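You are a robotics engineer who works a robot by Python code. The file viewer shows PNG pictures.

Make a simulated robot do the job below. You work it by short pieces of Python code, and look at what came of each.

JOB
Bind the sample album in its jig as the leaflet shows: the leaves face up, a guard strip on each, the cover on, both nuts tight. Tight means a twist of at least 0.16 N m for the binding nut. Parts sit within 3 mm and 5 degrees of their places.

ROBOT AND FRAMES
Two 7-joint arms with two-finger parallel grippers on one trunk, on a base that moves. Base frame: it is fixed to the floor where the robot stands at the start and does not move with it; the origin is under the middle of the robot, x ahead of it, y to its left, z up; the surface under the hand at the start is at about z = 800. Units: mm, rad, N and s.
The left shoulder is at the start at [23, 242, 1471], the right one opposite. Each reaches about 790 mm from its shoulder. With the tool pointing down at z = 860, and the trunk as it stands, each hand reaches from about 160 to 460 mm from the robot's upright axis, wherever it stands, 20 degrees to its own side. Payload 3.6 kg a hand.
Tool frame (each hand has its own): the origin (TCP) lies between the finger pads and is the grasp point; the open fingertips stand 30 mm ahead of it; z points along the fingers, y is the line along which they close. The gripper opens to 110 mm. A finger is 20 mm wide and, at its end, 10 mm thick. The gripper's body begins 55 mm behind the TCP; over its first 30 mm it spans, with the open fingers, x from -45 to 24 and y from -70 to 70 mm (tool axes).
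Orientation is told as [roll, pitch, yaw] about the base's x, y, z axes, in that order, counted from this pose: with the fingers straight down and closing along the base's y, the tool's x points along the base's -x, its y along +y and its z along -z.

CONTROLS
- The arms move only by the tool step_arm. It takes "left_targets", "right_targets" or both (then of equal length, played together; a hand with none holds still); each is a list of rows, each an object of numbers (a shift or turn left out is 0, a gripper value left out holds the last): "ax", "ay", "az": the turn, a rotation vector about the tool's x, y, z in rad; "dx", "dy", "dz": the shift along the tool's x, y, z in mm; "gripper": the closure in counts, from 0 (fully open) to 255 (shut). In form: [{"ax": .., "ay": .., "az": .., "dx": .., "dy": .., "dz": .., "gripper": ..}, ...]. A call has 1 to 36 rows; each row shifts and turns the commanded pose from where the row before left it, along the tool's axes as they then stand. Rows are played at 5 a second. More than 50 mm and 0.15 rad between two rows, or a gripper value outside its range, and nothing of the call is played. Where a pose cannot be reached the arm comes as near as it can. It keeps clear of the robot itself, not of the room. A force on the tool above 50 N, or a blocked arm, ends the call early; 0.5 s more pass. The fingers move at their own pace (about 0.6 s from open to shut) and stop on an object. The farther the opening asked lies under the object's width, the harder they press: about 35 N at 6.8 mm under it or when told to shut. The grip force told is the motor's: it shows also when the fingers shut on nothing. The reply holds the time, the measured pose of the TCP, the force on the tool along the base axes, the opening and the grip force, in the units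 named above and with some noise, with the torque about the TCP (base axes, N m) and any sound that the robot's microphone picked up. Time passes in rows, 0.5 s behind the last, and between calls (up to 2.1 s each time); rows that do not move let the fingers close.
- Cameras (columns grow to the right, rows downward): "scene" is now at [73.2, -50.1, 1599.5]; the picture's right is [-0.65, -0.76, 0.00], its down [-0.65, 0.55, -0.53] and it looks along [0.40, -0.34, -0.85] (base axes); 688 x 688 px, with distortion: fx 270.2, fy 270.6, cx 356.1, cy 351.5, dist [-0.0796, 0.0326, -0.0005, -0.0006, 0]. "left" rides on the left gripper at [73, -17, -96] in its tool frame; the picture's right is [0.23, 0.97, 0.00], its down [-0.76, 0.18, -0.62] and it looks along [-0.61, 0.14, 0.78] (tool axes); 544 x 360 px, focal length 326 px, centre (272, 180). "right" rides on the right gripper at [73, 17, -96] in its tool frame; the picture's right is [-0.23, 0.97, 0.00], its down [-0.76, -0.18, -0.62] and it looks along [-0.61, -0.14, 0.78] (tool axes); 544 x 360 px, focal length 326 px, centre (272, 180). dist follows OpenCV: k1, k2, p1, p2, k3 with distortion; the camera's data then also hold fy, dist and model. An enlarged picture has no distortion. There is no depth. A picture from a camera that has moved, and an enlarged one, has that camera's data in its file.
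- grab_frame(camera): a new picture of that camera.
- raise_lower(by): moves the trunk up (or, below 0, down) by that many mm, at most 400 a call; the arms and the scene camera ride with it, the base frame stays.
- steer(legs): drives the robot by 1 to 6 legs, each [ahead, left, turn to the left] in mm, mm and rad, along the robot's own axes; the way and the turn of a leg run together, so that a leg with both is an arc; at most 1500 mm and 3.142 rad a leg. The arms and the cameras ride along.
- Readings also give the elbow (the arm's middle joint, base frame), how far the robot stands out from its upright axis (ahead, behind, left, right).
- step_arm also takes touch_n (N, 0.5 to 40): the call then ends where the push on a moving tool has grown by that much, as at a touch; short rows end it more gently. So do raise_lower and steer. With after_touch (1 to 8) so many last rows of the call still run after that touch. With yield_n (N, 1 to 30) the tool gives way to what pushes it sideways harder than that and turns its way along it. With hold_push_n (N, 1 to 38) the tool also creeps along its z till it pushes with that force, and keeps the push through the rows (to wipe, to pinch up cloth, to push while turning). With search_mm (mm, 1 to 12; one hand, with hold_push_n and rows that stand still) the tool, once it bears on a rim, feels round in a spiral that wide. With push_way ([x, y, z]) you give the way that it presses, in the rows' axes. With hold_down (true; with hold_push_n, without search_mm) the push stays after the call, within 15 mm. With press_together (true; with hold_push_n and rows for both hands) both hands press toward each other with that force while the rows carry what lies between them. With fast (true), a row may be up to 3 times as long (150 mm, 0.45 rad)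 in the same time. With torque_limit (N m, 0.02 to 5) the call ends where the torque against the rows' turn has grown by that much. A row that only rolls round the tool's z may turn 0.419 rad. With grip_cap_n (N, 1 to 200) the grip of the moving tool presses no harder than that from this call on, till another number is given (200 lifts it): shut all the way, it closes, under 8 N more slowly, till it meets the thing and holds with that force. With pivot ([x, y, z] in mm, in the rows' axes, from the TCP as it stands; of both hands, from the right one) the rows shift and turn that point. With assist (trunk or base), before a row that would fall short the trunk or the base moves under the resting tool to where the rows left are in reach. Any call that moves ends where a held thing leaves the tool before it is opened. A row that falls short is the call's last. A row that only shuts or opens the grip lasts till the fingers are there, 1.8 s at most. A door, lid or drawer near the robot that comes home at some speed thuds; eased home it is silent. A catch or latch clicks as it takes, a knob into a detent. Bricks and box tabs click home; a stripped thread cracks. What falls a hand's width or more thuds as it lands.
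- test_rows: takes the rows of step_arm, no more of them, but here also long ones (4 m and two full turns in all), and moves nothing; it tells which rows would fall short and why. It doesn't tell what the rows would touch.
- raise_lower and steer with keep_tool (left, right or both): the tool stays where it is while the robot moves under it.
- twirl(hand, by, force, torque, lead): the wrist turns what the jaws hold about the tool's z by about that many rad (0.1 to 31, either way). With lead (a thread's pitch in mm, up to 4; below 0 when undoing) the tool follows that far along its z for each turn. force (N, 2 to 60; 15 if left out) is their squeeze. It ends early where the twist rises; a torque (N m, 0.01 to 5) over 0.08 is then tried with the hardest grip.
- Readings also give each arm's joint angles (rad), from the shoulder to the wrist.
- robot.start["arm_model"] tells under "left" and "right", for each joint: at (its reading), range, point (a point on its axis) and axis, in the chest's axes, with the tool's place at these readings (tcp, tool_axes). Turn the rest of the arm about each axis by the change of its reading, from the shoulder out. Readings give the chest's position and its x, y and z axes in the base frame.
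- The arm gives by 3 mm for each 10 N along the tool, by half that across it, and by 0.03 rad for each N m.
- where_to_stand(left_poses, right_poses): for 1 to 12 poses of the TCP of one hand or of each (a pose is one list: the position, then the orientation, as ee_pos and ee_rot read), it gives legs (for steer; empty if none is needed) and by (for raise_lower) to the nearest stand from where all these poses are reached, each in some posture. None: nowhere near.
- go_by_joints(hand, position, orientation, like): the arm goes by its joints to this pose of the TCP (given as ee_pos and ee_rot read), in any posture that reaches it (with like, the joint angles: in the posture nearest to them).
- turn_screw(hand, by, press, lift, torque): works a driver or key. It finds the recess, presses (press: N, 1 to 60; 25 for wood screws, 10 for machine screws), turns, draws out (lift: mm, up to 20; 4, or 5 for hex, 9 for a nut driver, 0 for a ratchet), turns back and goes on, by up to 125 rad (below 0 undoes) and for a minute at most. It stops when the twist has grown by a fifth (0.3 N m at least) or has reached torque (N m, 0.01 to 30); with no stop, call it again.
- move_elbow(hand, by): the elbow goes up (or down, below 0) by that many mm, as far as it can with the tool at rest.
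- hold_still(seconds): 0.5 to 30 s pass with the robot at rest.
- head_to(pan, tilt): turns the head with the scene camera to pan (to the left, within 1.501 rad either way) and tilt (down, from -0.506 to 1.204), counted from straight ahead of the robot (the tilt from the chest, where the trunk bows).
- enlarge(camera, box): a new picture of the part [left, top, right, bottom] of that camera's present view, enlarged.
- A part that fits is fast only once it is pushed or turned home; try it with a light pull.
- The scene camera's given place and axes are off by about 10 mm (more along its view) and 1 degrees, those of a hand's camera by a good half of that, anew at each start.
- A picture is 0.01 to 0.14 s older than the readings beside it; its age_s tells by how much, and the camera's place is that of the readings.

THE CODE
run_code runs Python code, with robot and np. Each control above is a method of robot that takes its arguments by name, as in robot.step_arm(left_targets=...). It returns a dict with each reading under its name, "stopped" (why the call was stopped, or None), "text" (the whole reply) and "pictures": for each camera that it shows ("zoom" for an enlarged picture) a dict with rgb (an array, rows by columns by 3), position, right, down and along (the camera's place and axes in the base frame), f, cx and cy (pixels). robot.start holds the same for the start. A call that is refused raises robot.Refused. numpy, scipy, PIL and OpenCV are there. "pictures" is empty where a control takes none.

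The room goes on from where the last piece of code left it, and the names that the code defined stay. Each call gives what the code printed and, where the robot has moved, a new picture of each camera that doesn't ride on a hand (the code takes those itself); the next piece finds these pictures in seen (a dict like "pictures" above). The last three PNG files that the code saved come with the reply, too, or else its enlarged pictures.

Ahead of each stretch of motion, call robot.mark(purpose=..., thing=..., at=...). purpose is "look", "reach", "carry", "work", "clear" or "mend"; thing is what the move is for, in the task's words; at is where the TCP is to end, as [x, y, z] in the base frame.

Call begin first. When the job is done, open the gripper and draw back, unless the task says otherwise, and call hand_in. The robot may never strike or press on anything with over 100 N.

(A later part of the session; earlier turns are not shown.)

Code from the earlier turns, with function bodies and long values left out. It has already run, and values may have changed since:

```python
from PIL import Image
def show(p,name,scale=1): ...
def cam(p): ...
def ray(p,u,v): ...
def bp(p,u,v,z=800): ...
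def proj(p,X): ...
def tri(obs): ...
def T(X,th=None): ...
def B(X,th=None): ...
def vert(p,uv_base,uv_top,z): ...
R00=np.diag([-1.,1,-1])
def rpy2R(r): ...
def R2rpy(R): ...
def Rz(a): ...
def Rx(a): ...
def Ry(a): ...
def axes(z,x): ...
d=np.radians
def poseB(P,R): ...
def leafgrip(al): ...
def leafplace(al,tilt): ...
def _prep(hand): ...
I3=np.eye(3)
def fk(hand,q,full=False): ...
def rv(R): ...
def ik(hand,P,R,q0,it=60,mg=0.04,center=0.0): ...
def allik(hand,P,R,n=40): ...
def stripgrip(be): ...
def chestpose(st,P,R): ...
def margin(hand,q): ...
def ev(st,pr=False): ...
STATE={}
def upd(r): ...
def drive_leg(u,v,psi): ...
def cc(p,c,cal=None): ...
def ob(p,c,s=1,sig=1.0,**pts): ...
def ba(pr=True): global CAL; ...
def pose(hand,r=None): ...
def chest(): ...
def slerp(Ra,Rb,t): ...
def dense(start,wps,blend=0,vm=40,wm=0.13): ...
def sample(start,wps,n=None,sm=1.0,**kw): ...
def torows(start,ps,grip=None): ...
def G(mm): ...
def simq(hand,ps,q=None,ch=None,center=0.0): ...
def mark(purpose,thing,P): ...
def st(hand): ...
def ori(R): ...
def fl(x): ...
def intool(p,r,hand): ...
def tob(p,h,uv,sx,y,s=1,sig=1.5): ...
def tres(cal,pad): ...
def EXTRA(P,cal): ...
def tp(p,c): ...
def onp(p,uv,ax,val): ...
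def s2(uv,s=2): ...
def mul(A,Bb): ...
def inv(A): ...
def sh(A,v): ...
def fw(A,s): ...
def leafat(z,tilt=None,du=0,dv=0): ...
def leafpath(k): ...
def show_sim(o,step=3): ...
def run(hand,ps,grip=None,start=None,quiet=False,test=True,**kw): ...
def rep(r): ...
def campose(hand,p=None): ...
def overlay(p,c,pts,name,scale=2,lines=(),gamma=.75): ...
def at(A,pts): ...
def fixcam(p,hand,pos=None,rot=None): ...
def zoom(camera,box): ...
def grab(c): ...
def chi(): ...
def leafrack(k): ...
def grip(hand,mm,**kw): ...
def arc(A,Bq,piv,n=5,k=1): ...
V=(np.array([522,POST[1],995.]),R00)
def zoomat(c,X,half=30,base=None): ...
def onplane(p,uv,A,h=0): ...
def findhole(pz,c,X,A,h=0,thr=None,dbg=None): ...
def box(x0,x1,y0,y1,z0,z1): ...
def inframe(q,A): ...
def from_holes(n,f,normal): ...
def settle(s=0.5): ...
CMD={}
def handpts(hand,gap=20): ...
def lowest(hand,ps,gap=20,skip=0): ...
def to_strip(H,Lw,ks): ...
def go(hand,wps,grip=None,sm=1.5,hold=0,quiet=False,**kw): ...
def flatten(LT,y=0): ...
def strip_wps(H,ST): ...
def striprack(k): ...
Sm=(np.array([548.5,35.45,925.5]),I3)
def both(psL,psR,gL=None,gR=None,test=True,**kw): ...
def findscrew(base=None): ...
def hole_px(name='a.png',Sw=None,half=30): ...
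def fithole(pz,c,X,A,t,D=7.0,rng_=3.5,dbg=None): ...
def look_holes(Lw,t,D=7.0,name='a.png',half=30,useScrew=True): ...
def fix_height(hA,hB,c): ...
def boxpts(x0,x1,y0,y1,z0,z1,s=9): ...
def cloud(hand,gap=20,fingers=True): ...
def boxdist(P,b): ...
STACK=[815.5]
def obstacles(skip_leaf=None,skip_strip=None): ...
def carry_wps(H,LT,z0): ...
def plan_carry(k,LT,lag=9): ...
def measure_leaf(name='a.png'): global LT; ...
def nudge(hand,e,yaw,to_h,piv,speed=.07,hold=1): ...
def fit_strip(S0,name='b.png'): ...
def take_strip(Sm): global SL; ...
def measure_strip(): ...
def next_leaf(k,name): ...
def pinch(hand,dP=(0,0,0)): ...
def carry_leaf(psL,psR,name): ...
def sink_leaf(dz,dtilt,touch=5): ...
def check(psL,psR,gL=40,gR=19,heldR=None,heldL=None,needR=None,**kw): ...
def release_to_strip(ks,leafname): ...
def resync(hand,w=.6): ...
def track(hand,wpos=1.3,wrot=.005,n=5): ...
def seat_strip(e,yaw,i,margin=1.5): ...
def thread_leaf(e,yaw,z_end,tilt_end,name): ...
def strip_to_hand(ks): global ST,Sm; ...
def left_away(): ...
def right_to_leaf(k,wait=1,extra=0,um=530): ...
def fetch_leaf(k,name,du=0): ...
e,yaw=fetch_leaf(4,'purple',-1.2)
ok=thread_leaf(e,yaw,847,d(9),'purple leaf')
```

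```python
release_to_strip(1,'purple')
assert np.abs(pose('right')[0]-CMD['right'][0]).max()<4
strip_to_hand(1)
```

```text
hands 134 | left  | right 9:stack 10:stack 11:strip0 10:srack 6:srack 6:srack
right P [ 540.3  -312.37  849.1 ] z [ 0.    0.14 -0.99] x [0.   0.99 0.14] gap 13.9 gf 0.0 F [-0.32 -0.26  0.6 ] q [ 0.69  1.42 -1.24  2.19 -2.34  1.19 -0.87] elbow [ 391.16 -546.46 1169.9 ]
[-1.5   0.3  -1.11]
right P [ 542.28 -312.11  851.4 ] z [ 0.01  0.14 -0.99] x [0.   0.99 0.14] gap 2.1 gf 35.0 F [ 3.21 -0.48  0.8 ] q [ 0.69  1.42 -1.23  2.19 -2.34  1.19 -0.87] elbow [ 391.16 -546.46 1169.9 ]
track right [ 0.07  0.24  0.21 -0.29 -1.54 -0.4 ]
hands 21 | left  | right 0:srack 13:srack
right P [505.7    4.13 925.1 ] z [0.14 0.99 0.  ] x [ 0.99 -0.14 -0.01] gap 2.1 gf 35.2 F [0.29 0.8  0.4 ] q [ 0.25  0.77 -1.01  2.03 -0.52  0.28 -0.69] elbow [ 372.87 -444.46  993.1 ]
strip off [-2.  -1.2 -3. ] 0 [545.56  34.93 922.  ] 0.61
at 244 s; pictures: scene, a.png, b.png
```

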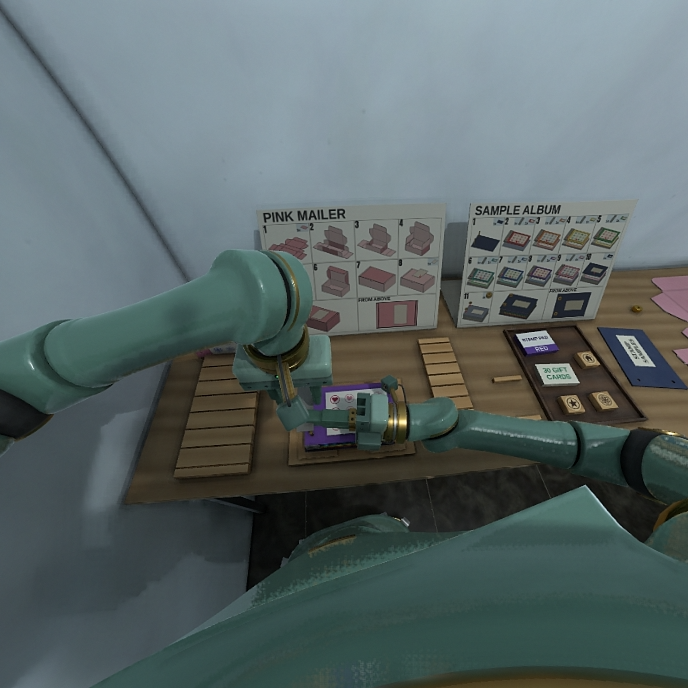

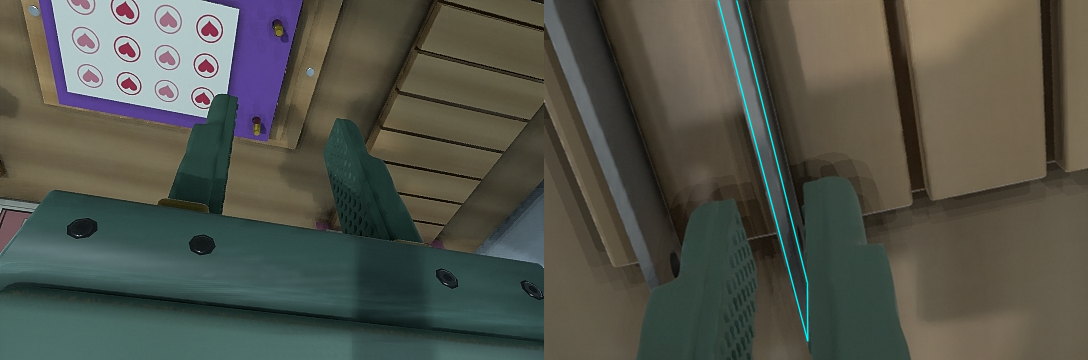

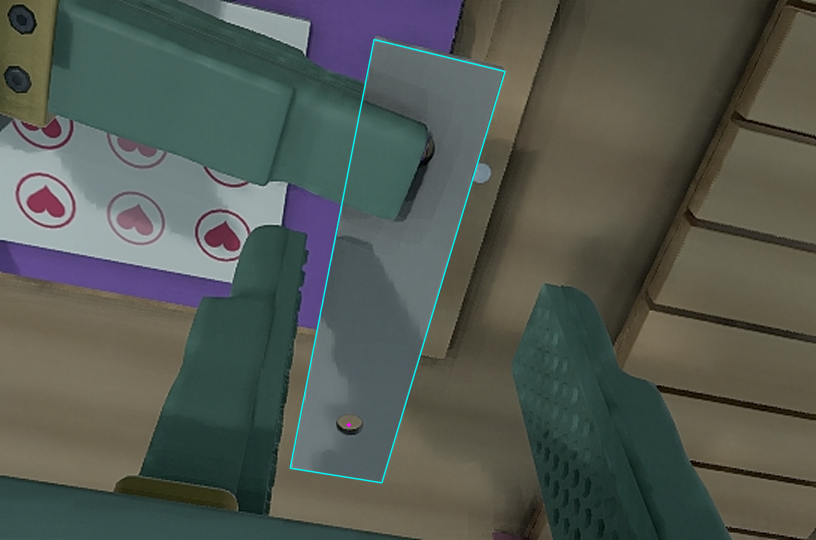

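```python
track('left')
e,yaw=take_strip(Sm);track('right');print(rv(pose('left')[1]@CMD['left'][1].T)*1000)
```

```text
track left [-0.45  0.34  0.24 -0.32 -0.54 -1.35]
landed off [-1.45 -0.39  0.9 ]
left P [543.8   34.51 947.7 ] z [ 0. -0. -1.] x [-1. -0. -0.] gap 26.8 gf 34.8 F [-0.27  0.1   0.8 ] q [ 1.15  0.21 -1.32  1.87  1.94 -2.31  2.18] elbow [ 450.38  302.4  1076.5 ]
right F [0.7, 0.6, -0.5]
left P [543.95  35.35 895.2 ] z [ 0.  0. -1.] x [-1. -0. -0.] gap 26.8 gf 35.3 F [0.33 0.48 1.7 ] q [ 0.99  0.2  -1.29  1.8   1.73 -2.26  2.05] elbow [ 425.55  295.27 1037.4 ]
right P [491.57 -86.02 923.8 ] z [0.14 0.99 0.  ] x [ 0.99 -0.14 -0.01] gap 19.3 gf 0.1 F [-0.42  1.13  0.1 ] q [-0.03  0.97 -0.75  2.08 -0.47  0.54 -0.87] elbow [ 327.61 -502.17 1034.  ]
screw off [-0.82  0.01  0.  ] [7.5 7.6] | holes-posts [0.35 0.66 5.84] [1.29 1.13 5.94] spacing 80.84 1.33 0.81
strip-posts [0.05 0.63 7.21] yaw mrad 5.8 strip in tool [-1.89  0.24 23.18]
track right [ 0.04  0.12 -0.18  0.18  0.08 -1.15]
[ 1. -1.  4.]
at 248 s; pictures: scene, a.png
```

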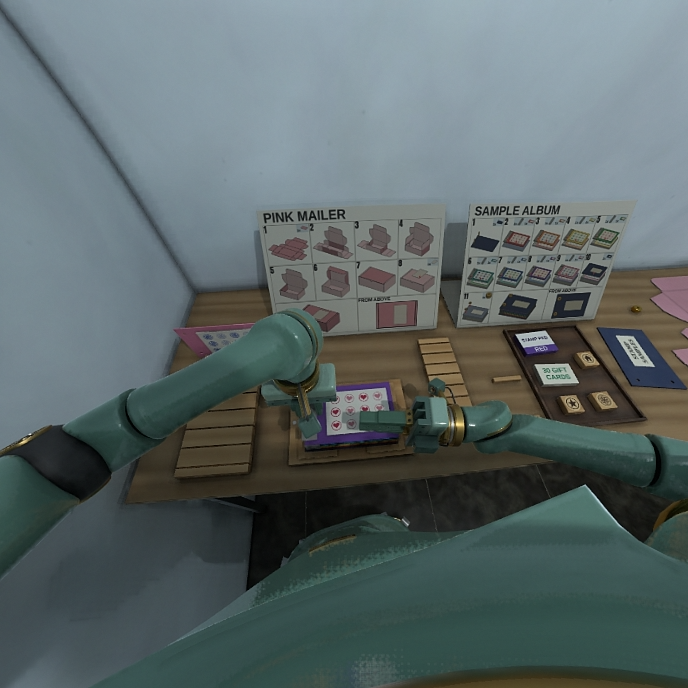

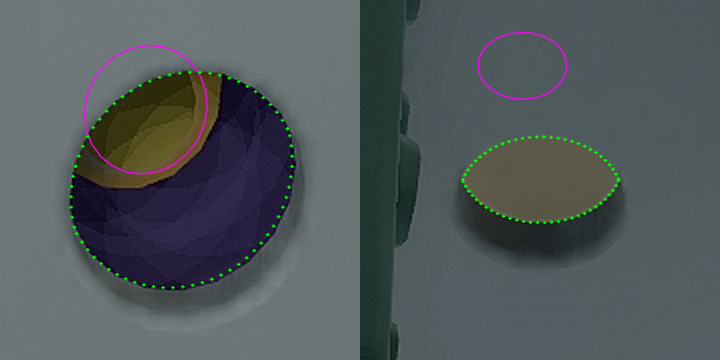

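```python
ok=seat_strip(e+[0,.15,0],yaw*.6,6,2.3);print(ok)
g,psR=right_to_leaf(7);check(left_away(),psR,37,19,skip_leaf=7,needR=8)
if ok: next_leaf(7,'pink')
```

```text
left P [545.27  34.2  875.2 ] z [ 0. -0. -1.] x [-1.  0. -0.] gap 26.8 gf 34.6 F [-0.52  0.64  1.4 ] q [ 0.94  0.19 -1.29  1.76  1.65 -2.22  1.97] elbow [ 420.3   292.81 1024.5 ]
True
hands 31 | left 0:stack 7:stack | right 14:leaflet1 12:leaflet1 12:leaflet1
hands 31 | left 0:stack 7:stack | right 14:leaflet1 12:leaflet1 12:leaflet1
min q6 0.53 [ 0.96  0.19 -1.1   1.01 -1.32  0.76 -1.64]
left P [ 678.23   49.13 1166.1 ] z [ 0.77  0.   -0.64] x [-0.64 -0.   -0.77] gap 43.6 gf 0.1 F [-0.19 -0.31  0.  ] q [ 1.38  0.16 -1.07  1.96  1.38 -2.33  1.98] elbow [ 485.    298.55 1148.5 ]
right P [726.92 138.83 903.6 ] z [ 0.03  0.94 -0.34] x [-0.07  0.34  0.94] gap 19.3 gf 0.1 F [-0.22  0.23  0.3 ] q [ 0.95  0.19 -1.09  1.02 -1.34  0.76 -1.63] elbow [ 528.33 -248.29 1032.1 ]
[ 0.44 -0.48 -0.62]
at 256 s; pictures: scene, b.png, a.png
```

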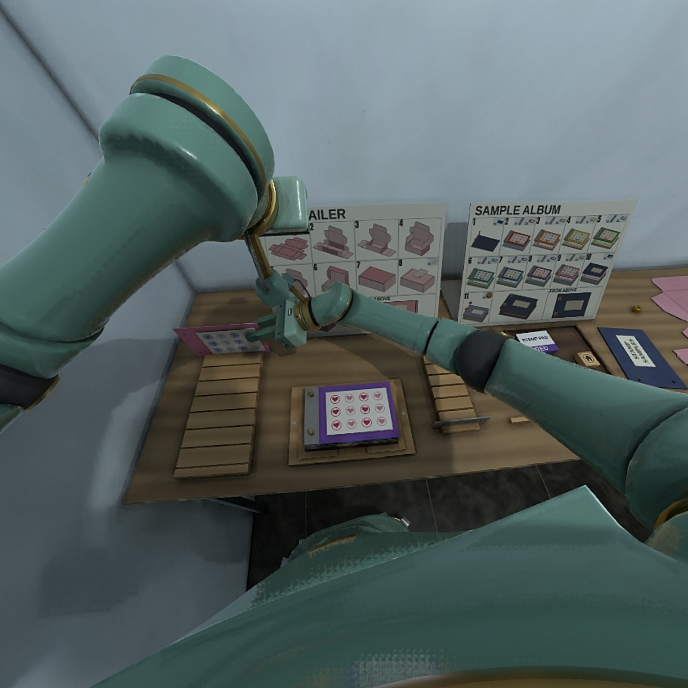

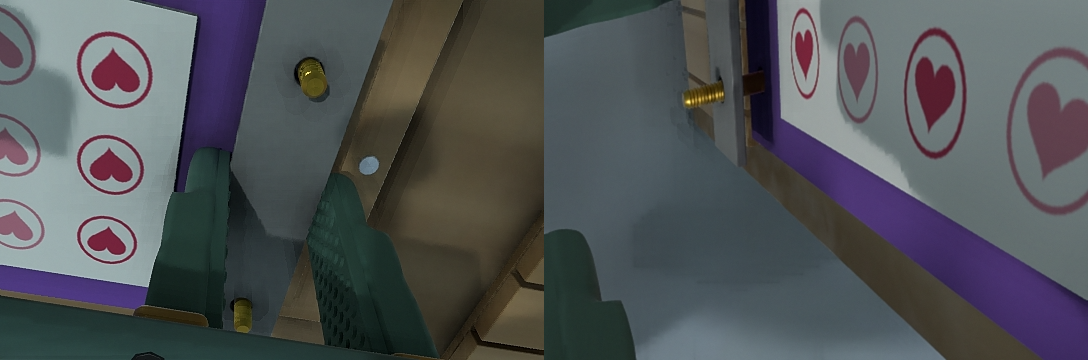

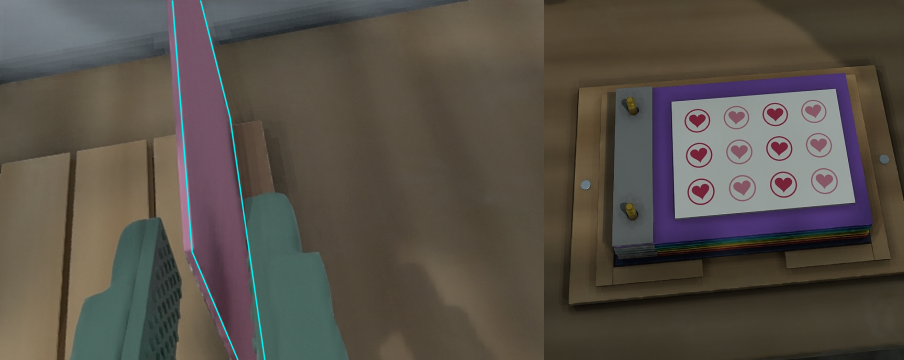

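```python
e,yaw=fetch_leaf(7,'pink',-.7)
```

```text
right P [726.75 138.97 905.6 ] z [ 0.02  0.94 -0.34] x [-0.07  0.34  0.94] gap 4.0 gf 35.3 F [ 0.59  0.16 -1.  ] q [ 0.95  0.19 -1.09  1.02 -1.34  0.77 -1.63] elbow [ 528.88 -247.81 1031.3 ]
track right [-0.05  0.24  0.21  0.69  1.6   0.37]
26
hands 38 | left  | right 0:lrack 9:post0 6:post0 6:post0 6:post0 6:post0
min q6 0.72
left P [521.27  35.19 996.2 ] z [ 0.01 -0.   -1.  ] x [-1. -0. -0.] gap 43.6 gf 0.0 F [-0.55 -0.48 -0.7 ] q [ 1.28  0.22 -1.33  1.99  2.13 -2.35  2.36] elbow [ 469.09  310.08 1114.4 ]
right P [ 583.08 -130.33  901.1 ] z [-0.34  0.93 -0.13] x [ 0.94  0.34 -0.05] gap 4.0 gf 34.9 F [ 0.93  1.32 -0.1 ] q [ 0.7   0.95 -1.19  1.53 -0.84  1.32 -0.76] elbow [ 452.01 -469.72 1064.9 ]
screw off [ 0.97 -0.    0.  ] [7.7 7.4] | holes-posts [-1.04 -1.05 10.31] [-0.54 -1.24 10.1 ] spacing 80.4 1.6 1.15
leaf-posts [-1.27 -1.26 11.31] yaw mrad -2.4 by readings [-0.53 -0.25 10.07]
screw off [0.77 0.04 0.  ] [7.6 7.7] | holes-posts [1.1  0.15 1.88] [ 1.56 -0.08  1.67] spacing 80.36 1.57 1.21
leaf-posts [ 0.88 -0.07  2.81] yaw mrad -2.9 by readings [1.04 0.15 1.77]
at 263 s; pictures: scene, b.png, a.png
```

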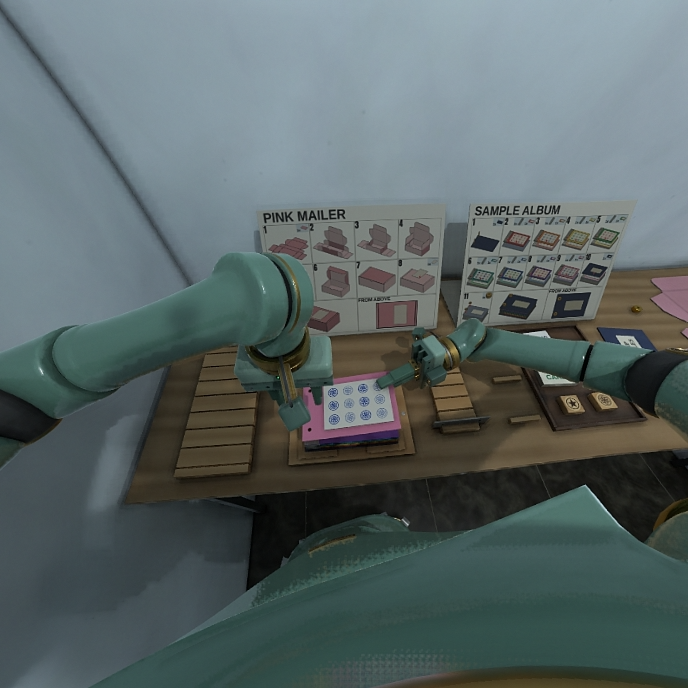

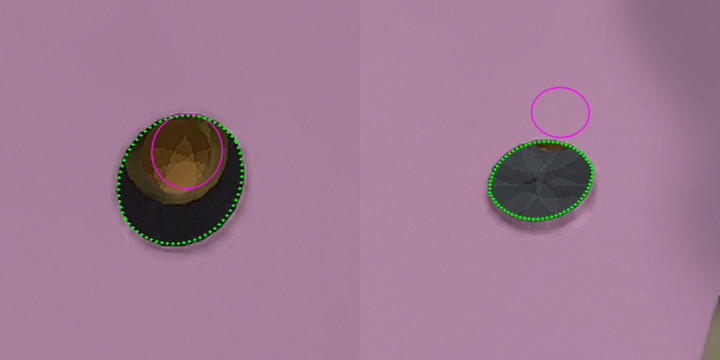

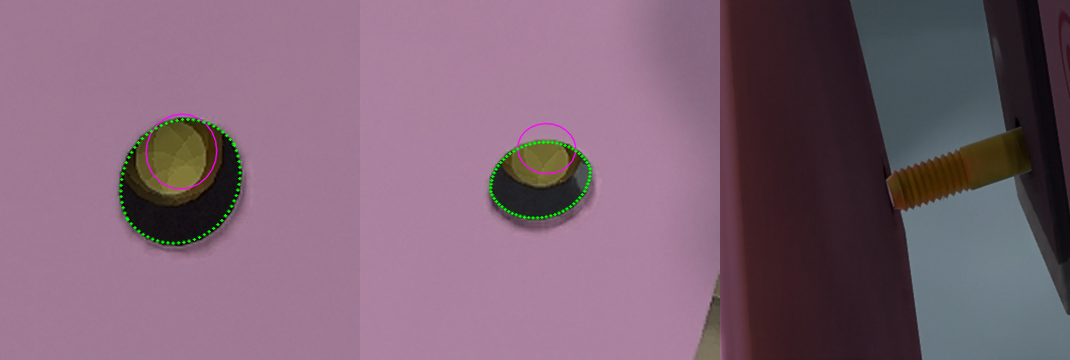

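```python
ok=thread_leaf(np.array([0.9,0.35,1.7]),yaw,851.5,d(9),'pink leaf');print(ok,STATE['right_torque'])
```

```text
right P [ 583.74 -131.01  877.1 ] z [-0.34  0.93 -0.13] x [ 0.94  0.34 -0.05] gap 4.0 gf 35.4 F [-1.27 -0.82 -0.9 ] q [ 0.68  0.9  -1.2   1.44 -0.85  1.36 -0.83] elbow [ 451.87 -458.85 1052.7 ]
True [-0.04, -0.01, 0.0]
at 265 s; pictures: scene, b.png
```

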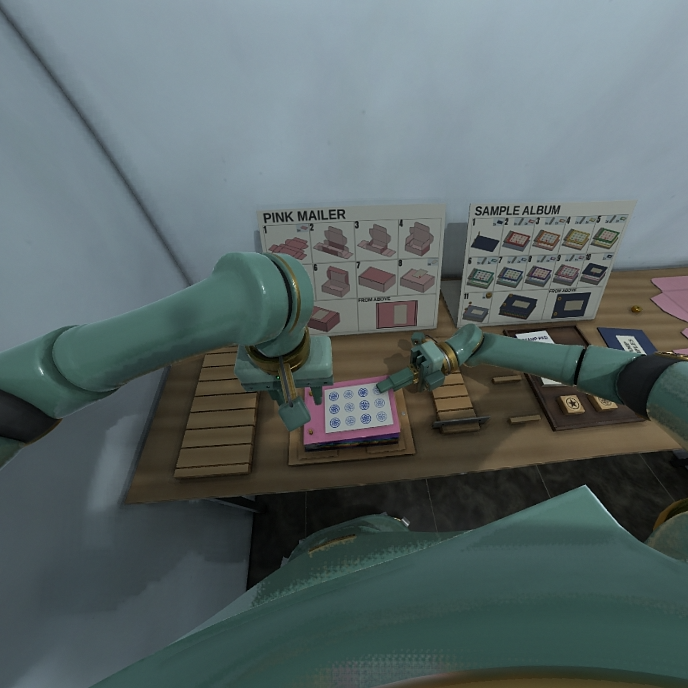

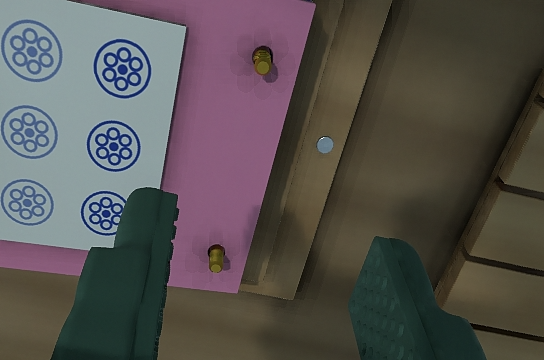

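```python
release_to_strip(0,'pink');STACK[0]=850.5
assert np.abs(pose('right')[0]-CMD['right'][0]).max()<4
strip_to_hand(0)
```

```text
hands 133 | left  | right 7:stack 8:stack 14:stack 10:srack 6:srack 6:srack
right P [ 510.66 -315.13  851.7 ] z [-0.01  0.14 -0.99] x [0.01 0.99 0.14] gap 14.3 gf 0.0 F [ 0.31 -0.19  0.4 ] q [ 0.78  1.48 -1.41  2.27 -2.39  1.13 -0.78] elbow [ 386.58 -557.89 1186.4 ]
[-1.14 -2.46  1.49]
right P [ 511.85 -312.48  850.2 ] z [-0.    0.14 -0.99] x [0.   0.99 0.14] gap 2.3 gf 34.8 F [ 3.03 -0.34  0.7 ] q [ 0.78  1.47 -1.41  2.27 -2.4   1.13 -0.78] elbow [ 386.49 -554.4  1185.  ]
track right [ 0.13  0.01 -0.   -0.15  0.28  0.46]
hands 21 | left  | right 0:srack 13:srack
right P [502.99   3.3  924.5 ] z [0.14 0.99 0.  ] x [ 0.99 -0.14  0.  ] gap 2.3 gf 34.6 F [-0.48  0.55  0.2 ] q [ 0.29  0.79 -1.07  2.03 -0.31  0.27 -0.89] elbow [ 379.87 -450.9   995.2 ]
strip off [ 1.  -1.7  0.4] 0 [546.19  33.26 925.06] 0.63
at 276 s; pictures: scene, a.png, b.png
```

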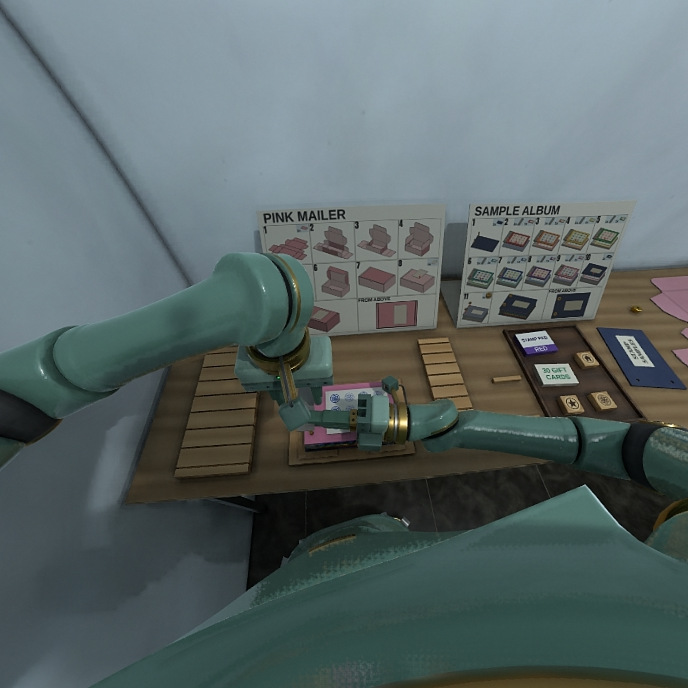

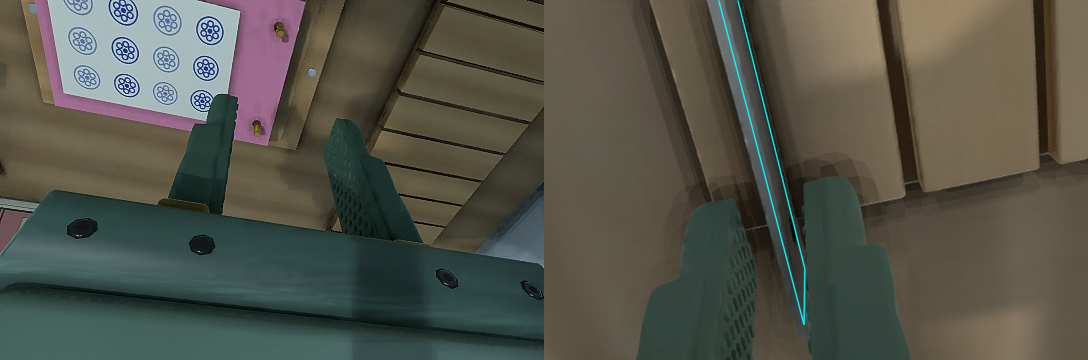

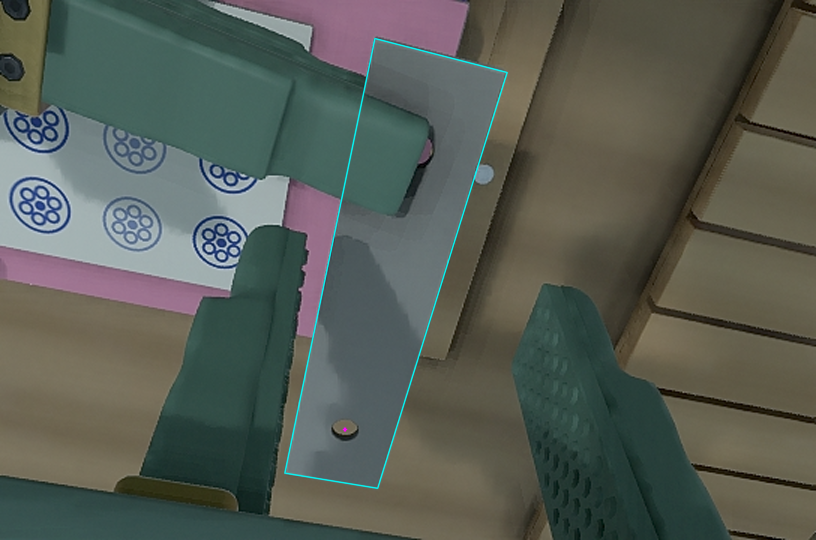

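```python
track('left')
e,yaw=take_strip(Sm);track('right');print(rv(pose('left')[1]@CMD['left'][1].T)*1000)
```

```text
track left [-0.17 -0.04  0.23 -0.18 -0.85  0.64]
landed off [-1.01 -0.75  0.04]
left P [545.42  32.94 949.5 ] z [ 0.  0. -1.] x [-1. -0. -0.] gap 27.0 gf 34.9 F [ 1.47 -0.08  0.1 ] q [ 1.13  0.19 -1.29  1.86  1.96 -2.36  2.21] elbow [ 450.8   299.62 1074.4 ]
right F [-2.1, -0.5, -0.2]
left P [546.28  33.46 895.8 ] z [-0. -0. -1.] x [-1. -0.  0.] gap 27.0 gf 34.6 F [ 0.28 -1.3   0.2 ] q [ 0.96  0.18 -1.26  1.78  1.74 -2.31  2.05] elbow [ 422.77  289.44 1027.5 ]
right P [490.3  -85.18 924.8 ] z [0.14 0.99 0.  ] x [ 0.99 -0.14 -0.  ] gap 19.3 gf 0.2 F [-0.48  0.33 -0.8 ] q [ 0.06  1.02 -0.89  2.09 -0.25  0.51 -1.06] elbow [ 343.68 -510.53 1044.9 ]
screw off [-0.05  0.07  0.  ] [7.6 7.7] | holes-posts [-0.87 -1.24  6.52] [-0.72 -1.69  6.45] spacing 80.04 1.42 0.95
strip-posts [-0.84 -1.48  6.55] yaw mrad -5.7 strip in tool [ 0.5   0.11 24.43]
track right [-0.26 -0.16  0.18  1.03 -0.07 -0.72]
[-0.  1.  4.]
at 280 s; pictures: scene, a.png
```

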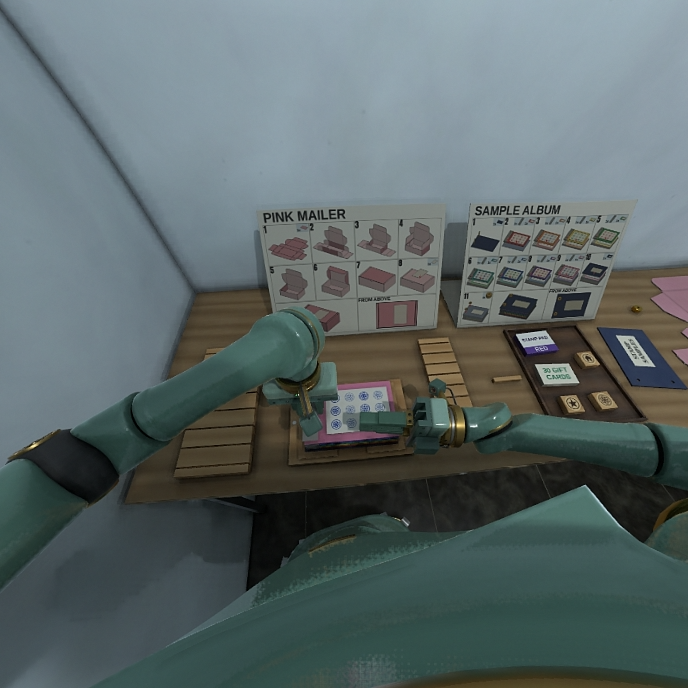

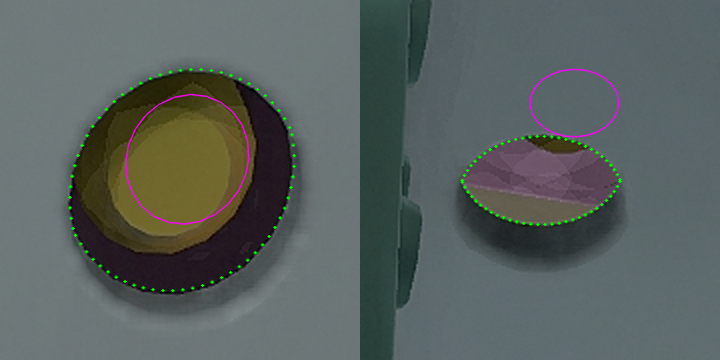

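```python
ok=seat_strip(e+[-.4,.45,0],yaw*.6,7,2.0);print(ok)
Zv=zoom('scene',[500,260,688,448]);show(Zv,'a.png',1.3)
```

```text
left P [546.63  35.06 880.  ] z [-0. -0. -1.] x [-1. -0.  0.] gap 27.0 gf 34.5 F [ 0.34 -2.6   4.8 ] q [ 0.92  0.18 -1.25  1.76  1.68 -2.27  2.  ] elbow [ 414.36  287.81 1021.9 ]
False
at 282 s; pictures: scene, b.png, a.png
```

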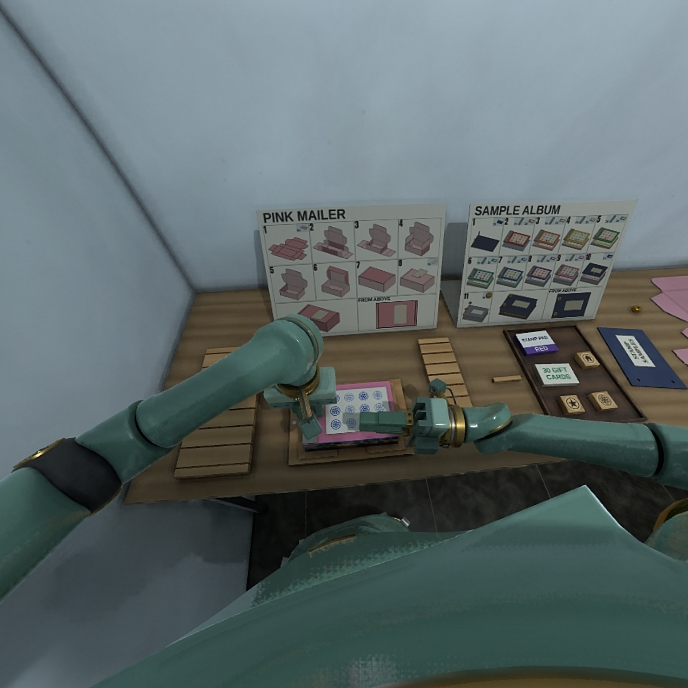

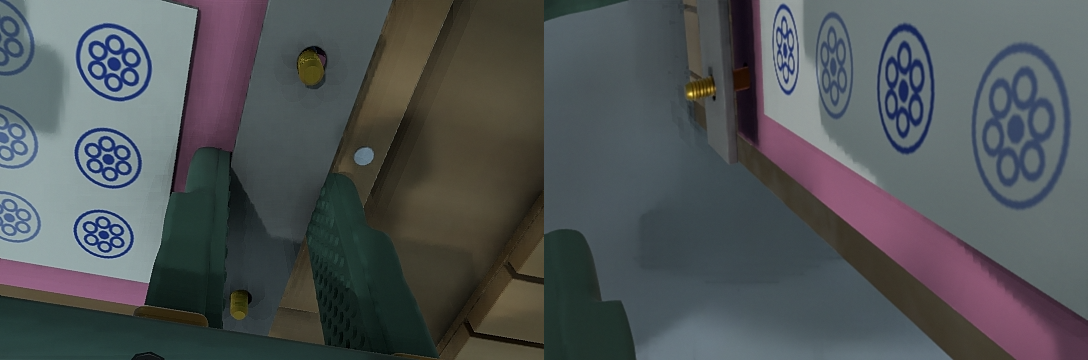

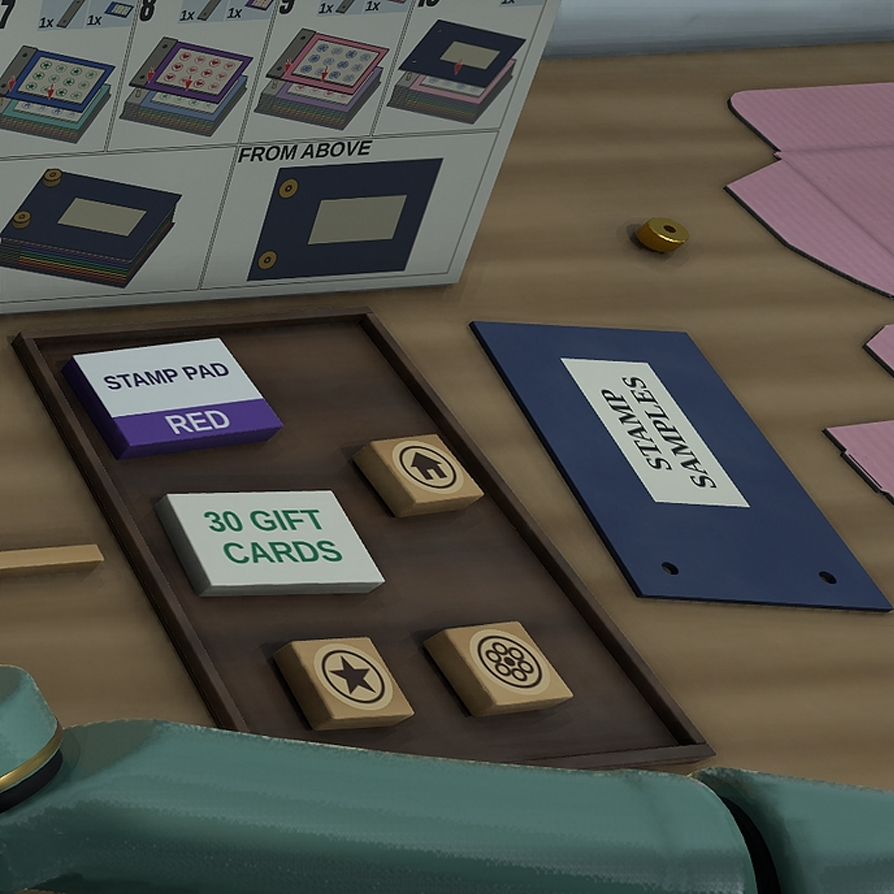

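```python
mark('clear','guard strip',V[0])
C0=CMD['left'];C1=sh(C0,[0,-.3,1])
ps=[C1]+sample(C1,[(C0[0]+[0,0,30],C0[1],.7),V],sm=2)
r=run('left',ps,grip={0:G(38)},start=C0);CMD['left']=ps[-1]
a=zoom('left',[150,0,420,200]);b=zoom('right',[290,0,544,168]);Image.fromarray(np.hstack([a['rgb'],b['rgb']])).save('b.png')
mark('look','cover and binding nuts',V[0])
r=upd(robot.head_to(pan=-1.25,tilt=0.55))
```

```text
left P [520.59  34.99 994.9 ] z [-0. -0. -1.] x [-1.  0.  0.] gap 37.8 gf 0.0 F [-0.3   0.41 -0.4 ] q [ 1.27  0.23 -1.33  1.99  2.13 -2.35  2.35] elbow [ 466.69  310.72 1113.6 ]
at 285 s; pictures: scene, b.png
```

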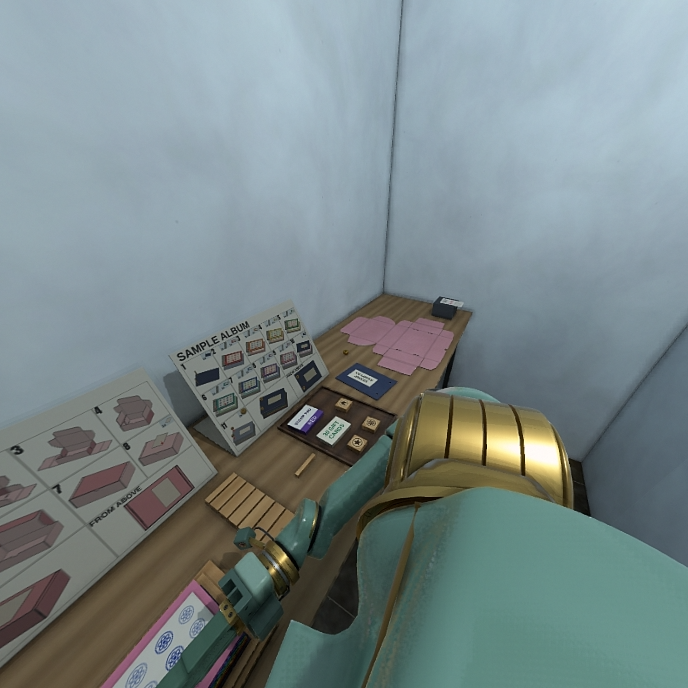

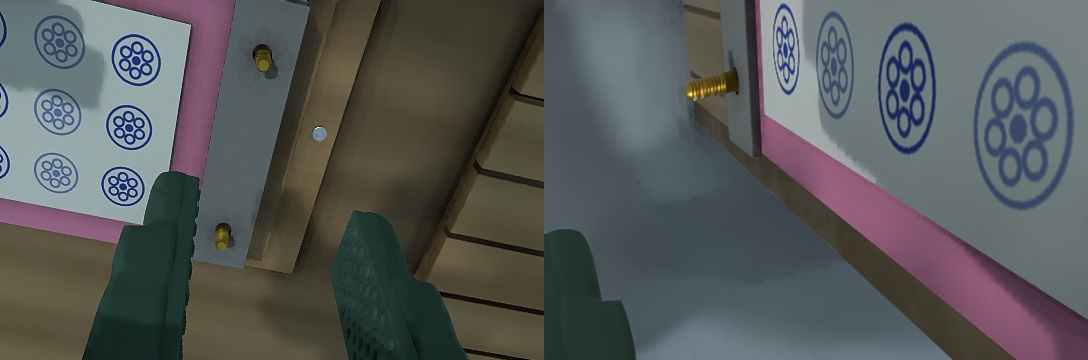

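```python
S4=seen['scene']
Zw=zoom('scene',[370,270,485,385]);Zx=zoom('scene',[310,305,425,420]);Zy=zoom('scene',[150,370,270,490])
```

```text
at 285 s; pictures: 592_zoom.png, 593_zoom.png, 594_zoom.png
```

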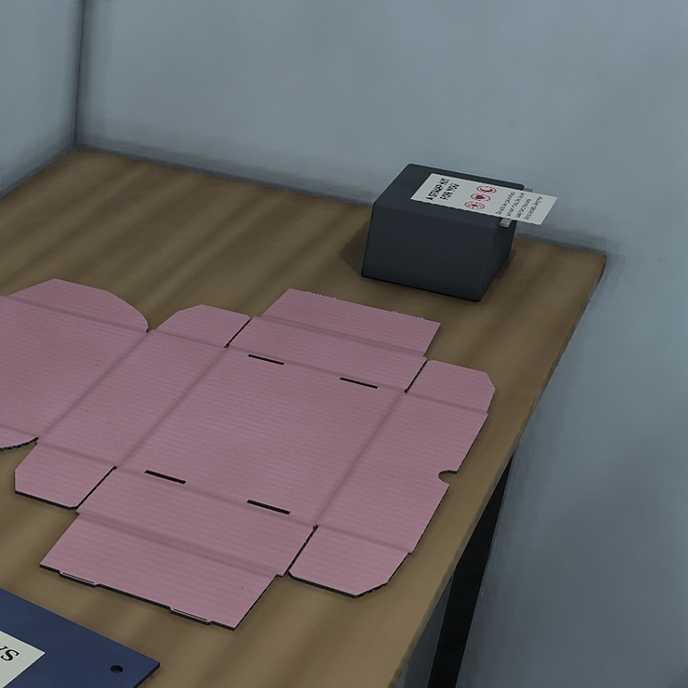

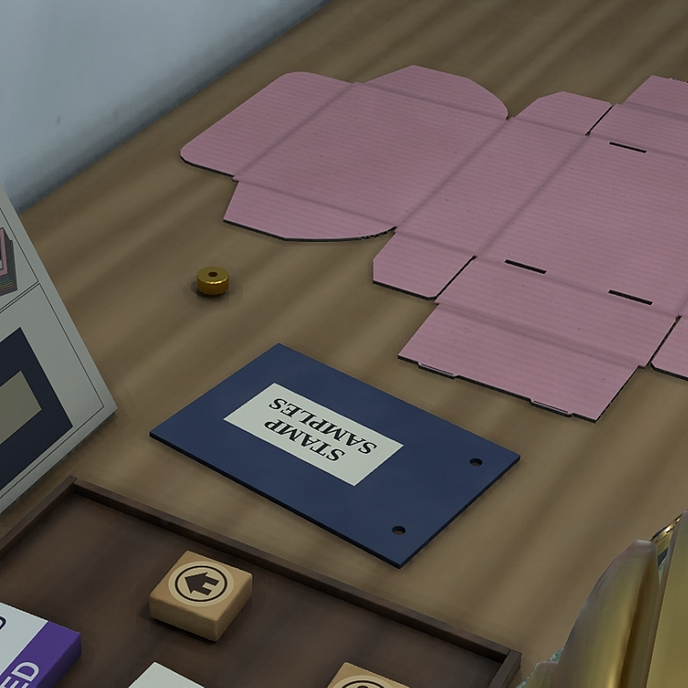

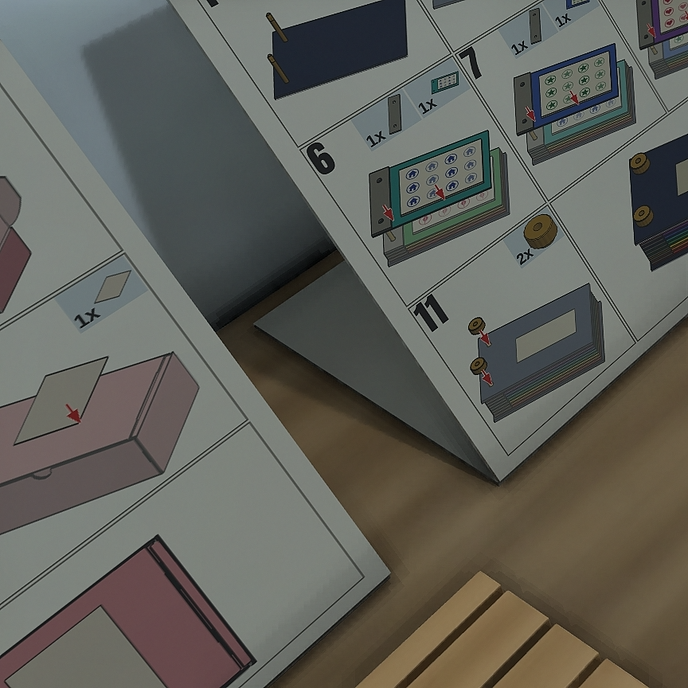

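```python
Zz=zoom('scene',[435,290,475,330]);im=(255*(Zz['rgb']/255.)**.6).astype(np.uint8);Image.fromarray(im).save('a.png')
w_=tp(Zw,'scene');x_=tp(Zx,'scene')
for n,uv in dict(boxNL=(481,301),boxFL=(362,277),glint=(507,262),tabNR=(606,257),tabFR=(75,147),m1=(234,628),m2=(40,566),m3=(360,597),m4=(288,574),m5=(413,552),edge=(392,688)).items(): print(n,onp(w_,uv,2,801))
for n,uv in dict(cFL=(149,434),cFR=(279,344),cNR=(520,456),cNL=(401,564),h1=(398,530),h2=(476,462),m2=(398,356),m1=(595,420),m6=(373,281),m7=(223,221)).items(): print(n,onp(x_,uv,2,804))
print('nut',onp(x_,(212,273),2,812),'tray',onp(x_,(74,478),2,814),onp(x_,(520,653),2,814),'leaflet',onp(x_,(117,410),2,801))
```

```text
boxNL [  501.64 -1497.24   801.  ]
boxFL [  608.68 -1491.65   801.  ]
glint [  501.21 -1599.23   801.  ]
tabNR [  422.58 -1662.34   801.  ]
tabFR [  983.41 -1666.31   801.  ]
m1 [ 519.79 -917.3   801.  ]
m2 [ 655.07 -915.21  801.  ]
m3 [ 461.2  -991.87  801.  ]
m4 [ 510.04 -992.61  801.  ]
m5 [  445.61 -1062.25   801.  ]
edge [ 417.15 -909.82  801.  ]
cFL [ 746.51 -759.58  804.  ]
cFR [ 727.58 -884.45  804.  ]
cNR [ 545.22 -856.39  804.  ]
cNL [ 564.15 -734.19  804.  ]
h1 [ 578.04 -758.57  804.  ]
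h2 [ 565.44 -837.46  804.  ]
m2 [ 654.35 -912.8   804.  ]
m1 [ 519.35 -913.78  804.  ]
m6 [ 710.45 -986.72  804.  ]
m7 [  844.26 -1003.57   804.  ]
nut [ 805.36 -925.91  812.  ] tray [ 752.65 -692.35  814.  ] [ 479.14 -695.55  814.  ] leaflet [ 779.36 -772.8   801.  ]
at 285 s; pictures: a.png
```

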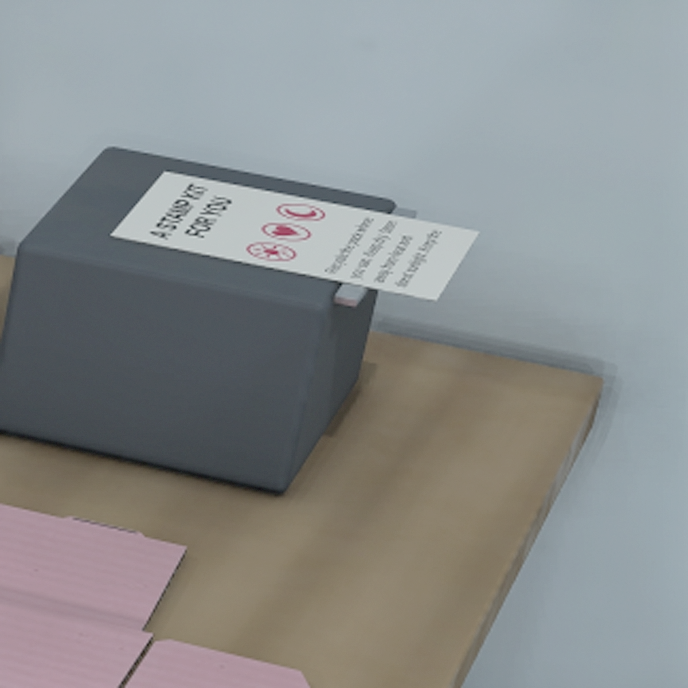

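```python
C,Rc=chest();CH0=(C.copy(),Rc.copy());print(C,STATE['robot x, y, heading'],T(STATE['robot x, y, heading'][:2]+[0]))
def covergrip(phi,up=False):
    z=np.array([np.cos(phi),np.sin(phi),0]);y=np.array([0,0,1. if up else -1.]);R=np.stack([np.cross(y,z),y,z],1)
    return (np.array([-40,-143,0])-30*z,R)
def down(yaw): return Rz(yaw)@R00
cov0=(np.array([571.7,-798,803.]),Rz(d(81)));cov1=(np.array([438,-735,803.]),I3)
for vB in(-560,-640):
  chB=(C+[0,vB+33,0],Rc)
  for phi in(35,50,65):
    GC=covergrip(d(phi));q=np.array(STATE['right_joint angles']);cur=sh(CMD['right'],[0,vB+33,0])
    Rd=axes([0,0,-1],[-1,0,0]);Rd=Rz(np.pi)@R00
    p0=mul(cov0,(np.array([10,-76,32.]),Rd));p1=mul(cov1,(np.array([10,-76,32.]),Rd));pg=mul(cov1,GC)
    segs={'toDrag':[sh(p0,[0,0,40]),p0],'drag':[p1],'toPinch':[sh(p1,[-10,-10,45]),fw(pg,-70),pg],'lift':[sh(pg,[0,0,110])]}
    out=[]
    for n,w in segs.items():
        ps=sample(cur,w);o=simq('right',ps,q,ch=chB,center=0.002);q=o[-1][0];cur=ps[-1];Q=np.array([x[0] for x in o])
        print(vB,phi,n,len(ps),'err',round(max(x[1] for x in o),1),'maxdq',np.abs(np.diff(Q,axis=0)).max().round(2),'min|q6|',np.abs(Q[:,5]).min().round(2),q,(o[-1][3]-[0,vB,0]).round(0))
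    cur=sh(cur,[0,-vB-33,0]);ps=sample(cur,[mul(leafat(870,d(8)),GC)]);o=simq('right',ps,q,ch=CH0,center=0.002);print('   place',o[-1][0],round(o[-1][1],1),o[-1][3].round(),o[-1][4].round())
```

```text
[ 220.75  -25.93 1230.9 ] [148.2, -109.2, -0.246] [180.56 -35.86   0.  ]
-560 35 toDrag 19 err 0.0 maxdq 0.15 min|q6| 0.52 [ 1.25  1.06 -1.69  1.81 -2.3   1.36 -0.76] [ 493. -449. 1151.]
-560 35 drag 12 err 0.0 maxdq 0.27 min|q6| 1.35 [ 1.09  1.33 -1.93  2.44 -2.82  1.35  1.15] [ 419. -503. 1165.]
-560 35 toPinch 18 err 26.0 maxdq 1.19 min|q6| 0.14 [ 0.16  1.1  -2.    1.48 -1.11 -2.23  1.89] [ 334. -489. 1065.]
-560 35 lift 4 err 0.0 maxdq 0.16 min|q6| 2.11 [ 0.24  1.44 -2.08  1.93 -1.34 -2.11  1.69] [ 340. -528. 1162.]
   place [ 0.48  0.96 -1.84  2.2  -1.02 -1.48  0.67] 0.0 [ 397. -481. 1037.] [ 326. -231.  907.]
-560 50 toDrag 19 err 0.0 maxdq 0.15 min|q6| 0.52 [ 1.25  1.06 -1.69  1.81 -2.3   1.36 -0.76] [ 493. -449. 1151.]
-560 50 drag 12 err 0.0 maxdq 0.27 min|q6| 1.35 [ 1.09  1.33 -1.93  2.44 -2.82  1.35  1.15] [ 419. -503. 1165.]
-560 50 toPinch 17 err 24.5 maxdq 0.51 min|q6| 0.13 [ 0.23  1.16 -2.    1.38 -1.42 -2.09  1.94] [ 344. -495. 1079.]
-560 50 lift 4 err 0.0 maxdq 0.16 min|q6| 1.92 [ 0.32  1.52 -2.04  1.84 -1.65 -1.92  1.78] [ 342. -532. 1186.]
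   place [ 0.52  1.11 -1.77  2.2  -1.31 -1.06  0.76] 0.0 [ 395. -510. 1077.] [ 365. -273.  913.]
-560 65 toDrag 19 err 0.0 maxdq 0.15 min|q6| 0.52 [ 1.25  1.06 -1.69  1.81 -2.3   1.36 -0.76] [ 493. -449. 1151.]
-560 65 drag 12 err 0.0 maxdq 0.27 min|q6| 1.35 [ 1.09  1.33 -1.93  2.44 -2.82  1.35  1.15] [ 419. -503. 1165.]
-560 65 toPinch 17 err 23.3 maxdq 0.7 min|q6| 0.38 [ 0.41  1.16 -2.15  1.28  0.14  2.06 -2.5 ] [ 367. -492. 1085.]
-560 65 lift 4 err 0.0 maxdq 0.17 min|q6| 1.81 [ 0.52  1.57 -2.1   1.75  0.06  1.81 -2.34] [ 343. -533. 1200.]
   place [ 0.64  1.21 -1.77  2.14  1.03  0.75 -2.46] 0.0 [ 404. -523. 1107.] [ 414. -304.  918.]
-640 35 toDrag 19 err 0.0 maxdq 0.15 min|q6| 0.51 [ 1.41  0.84 -1.89  1.79 -2.26  1.32 -0.53] [ 542. -393. 1160.]
-640 35 drag 12 err 0.0 maxdq 0.25 min|q6| 1.33 [ 1.35  0.95 -2.18  2.42 -2.82  1.43  1.49] [ 514. -425. 1147.]
-640 35 toPinch 18 err 37.5 maxdq 1.88 min|q6| 1.08 [-0.76 -0.15  0.58  1.64 -1.34  1.56 -1.2 ] [  61. -238. 1011.]
-640 35 lift 4 err 0.0 maxdq 0.16 min|q6| 1.42 [-1.   -0.21  0.61  2.09 -1.26  1.42 -0.93] [  16. -228. 1070.]
   place [-0.78 -0.23  0.07  2.2  -1.6   0.74 -0.68] 0.0 [  58. -232. 1016.] [ 326. -232.  907.]
-640 50 toDrag 19 err 0.0 maxdq 0.15 min|q6| 0.51 [ 1.41  0.84 -1.89  1.79 -2.26  1.32 -0.53] [ 542. -393. 1160.]
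-640 50 drag 12 err 0.0 maxdq 0.25 min|q6| 1.33 [ 1.35  0.95 -2.18  2.42 -2.82  1.43  1.49] [ 514. -425. 1147.]
-640 50 toPinch 17 err 34.2 maxdq 2.1 min|q6| 0.63 [-0.8   0.2   0.35  1.58 -1.16  1.52 -1.26] [  80. -338. 1022.]
-640 50 lift 4 err 0.0 maxdq 0.16 min|q6| 1.41 [-1.03  0.13  0.51  2.04 -1.14  1.41 -0.98] [  32. -331. 1079.]
   place [-0.69  0.06  0.07  2.2  -1.65  0.81 -0.44] 0.0 [  90. -318.  992.] [ 365. -273.  913.]
-640 65 toDrag 19 err 0.0 maxdq 0.15 min|q6| 0.51 [ 1.41  0.84 -1.89  1.79 -2.26  1.32 -0.53] [ 542. -393. 1160.]
-640 65 drag 12 err 0.0 maxdq 0.25 min|q6| 1.33 [ 1.35  0.95 -2.18  2.42 -2.82  1.43  1.49] [ 514. -425. 1147.]
-640 65 toPinch 17 err 30.4 maxdq 0.94 min|q6| 0.1 [ 0.44  1.14 -2.09  1.52 -1.77 -1.74  1.74] [ 373. -488. 1080.]
-640 65 lift 4 err 0.0 maxdq 0.16 min|q6| 1.51 [ 0.54  1.51 -2.09  1.97 -2.01 -1.51  1.65] [ 351. -529. 1184.]
   place [ 0.69  1.2  -1.83  2.14 -1.7  -0.77  1.07] 0.0 [ 409. -521. 1109.] [ 414. -304.  918.]
at 285 s; pictures: none, as the robot has not moved
```

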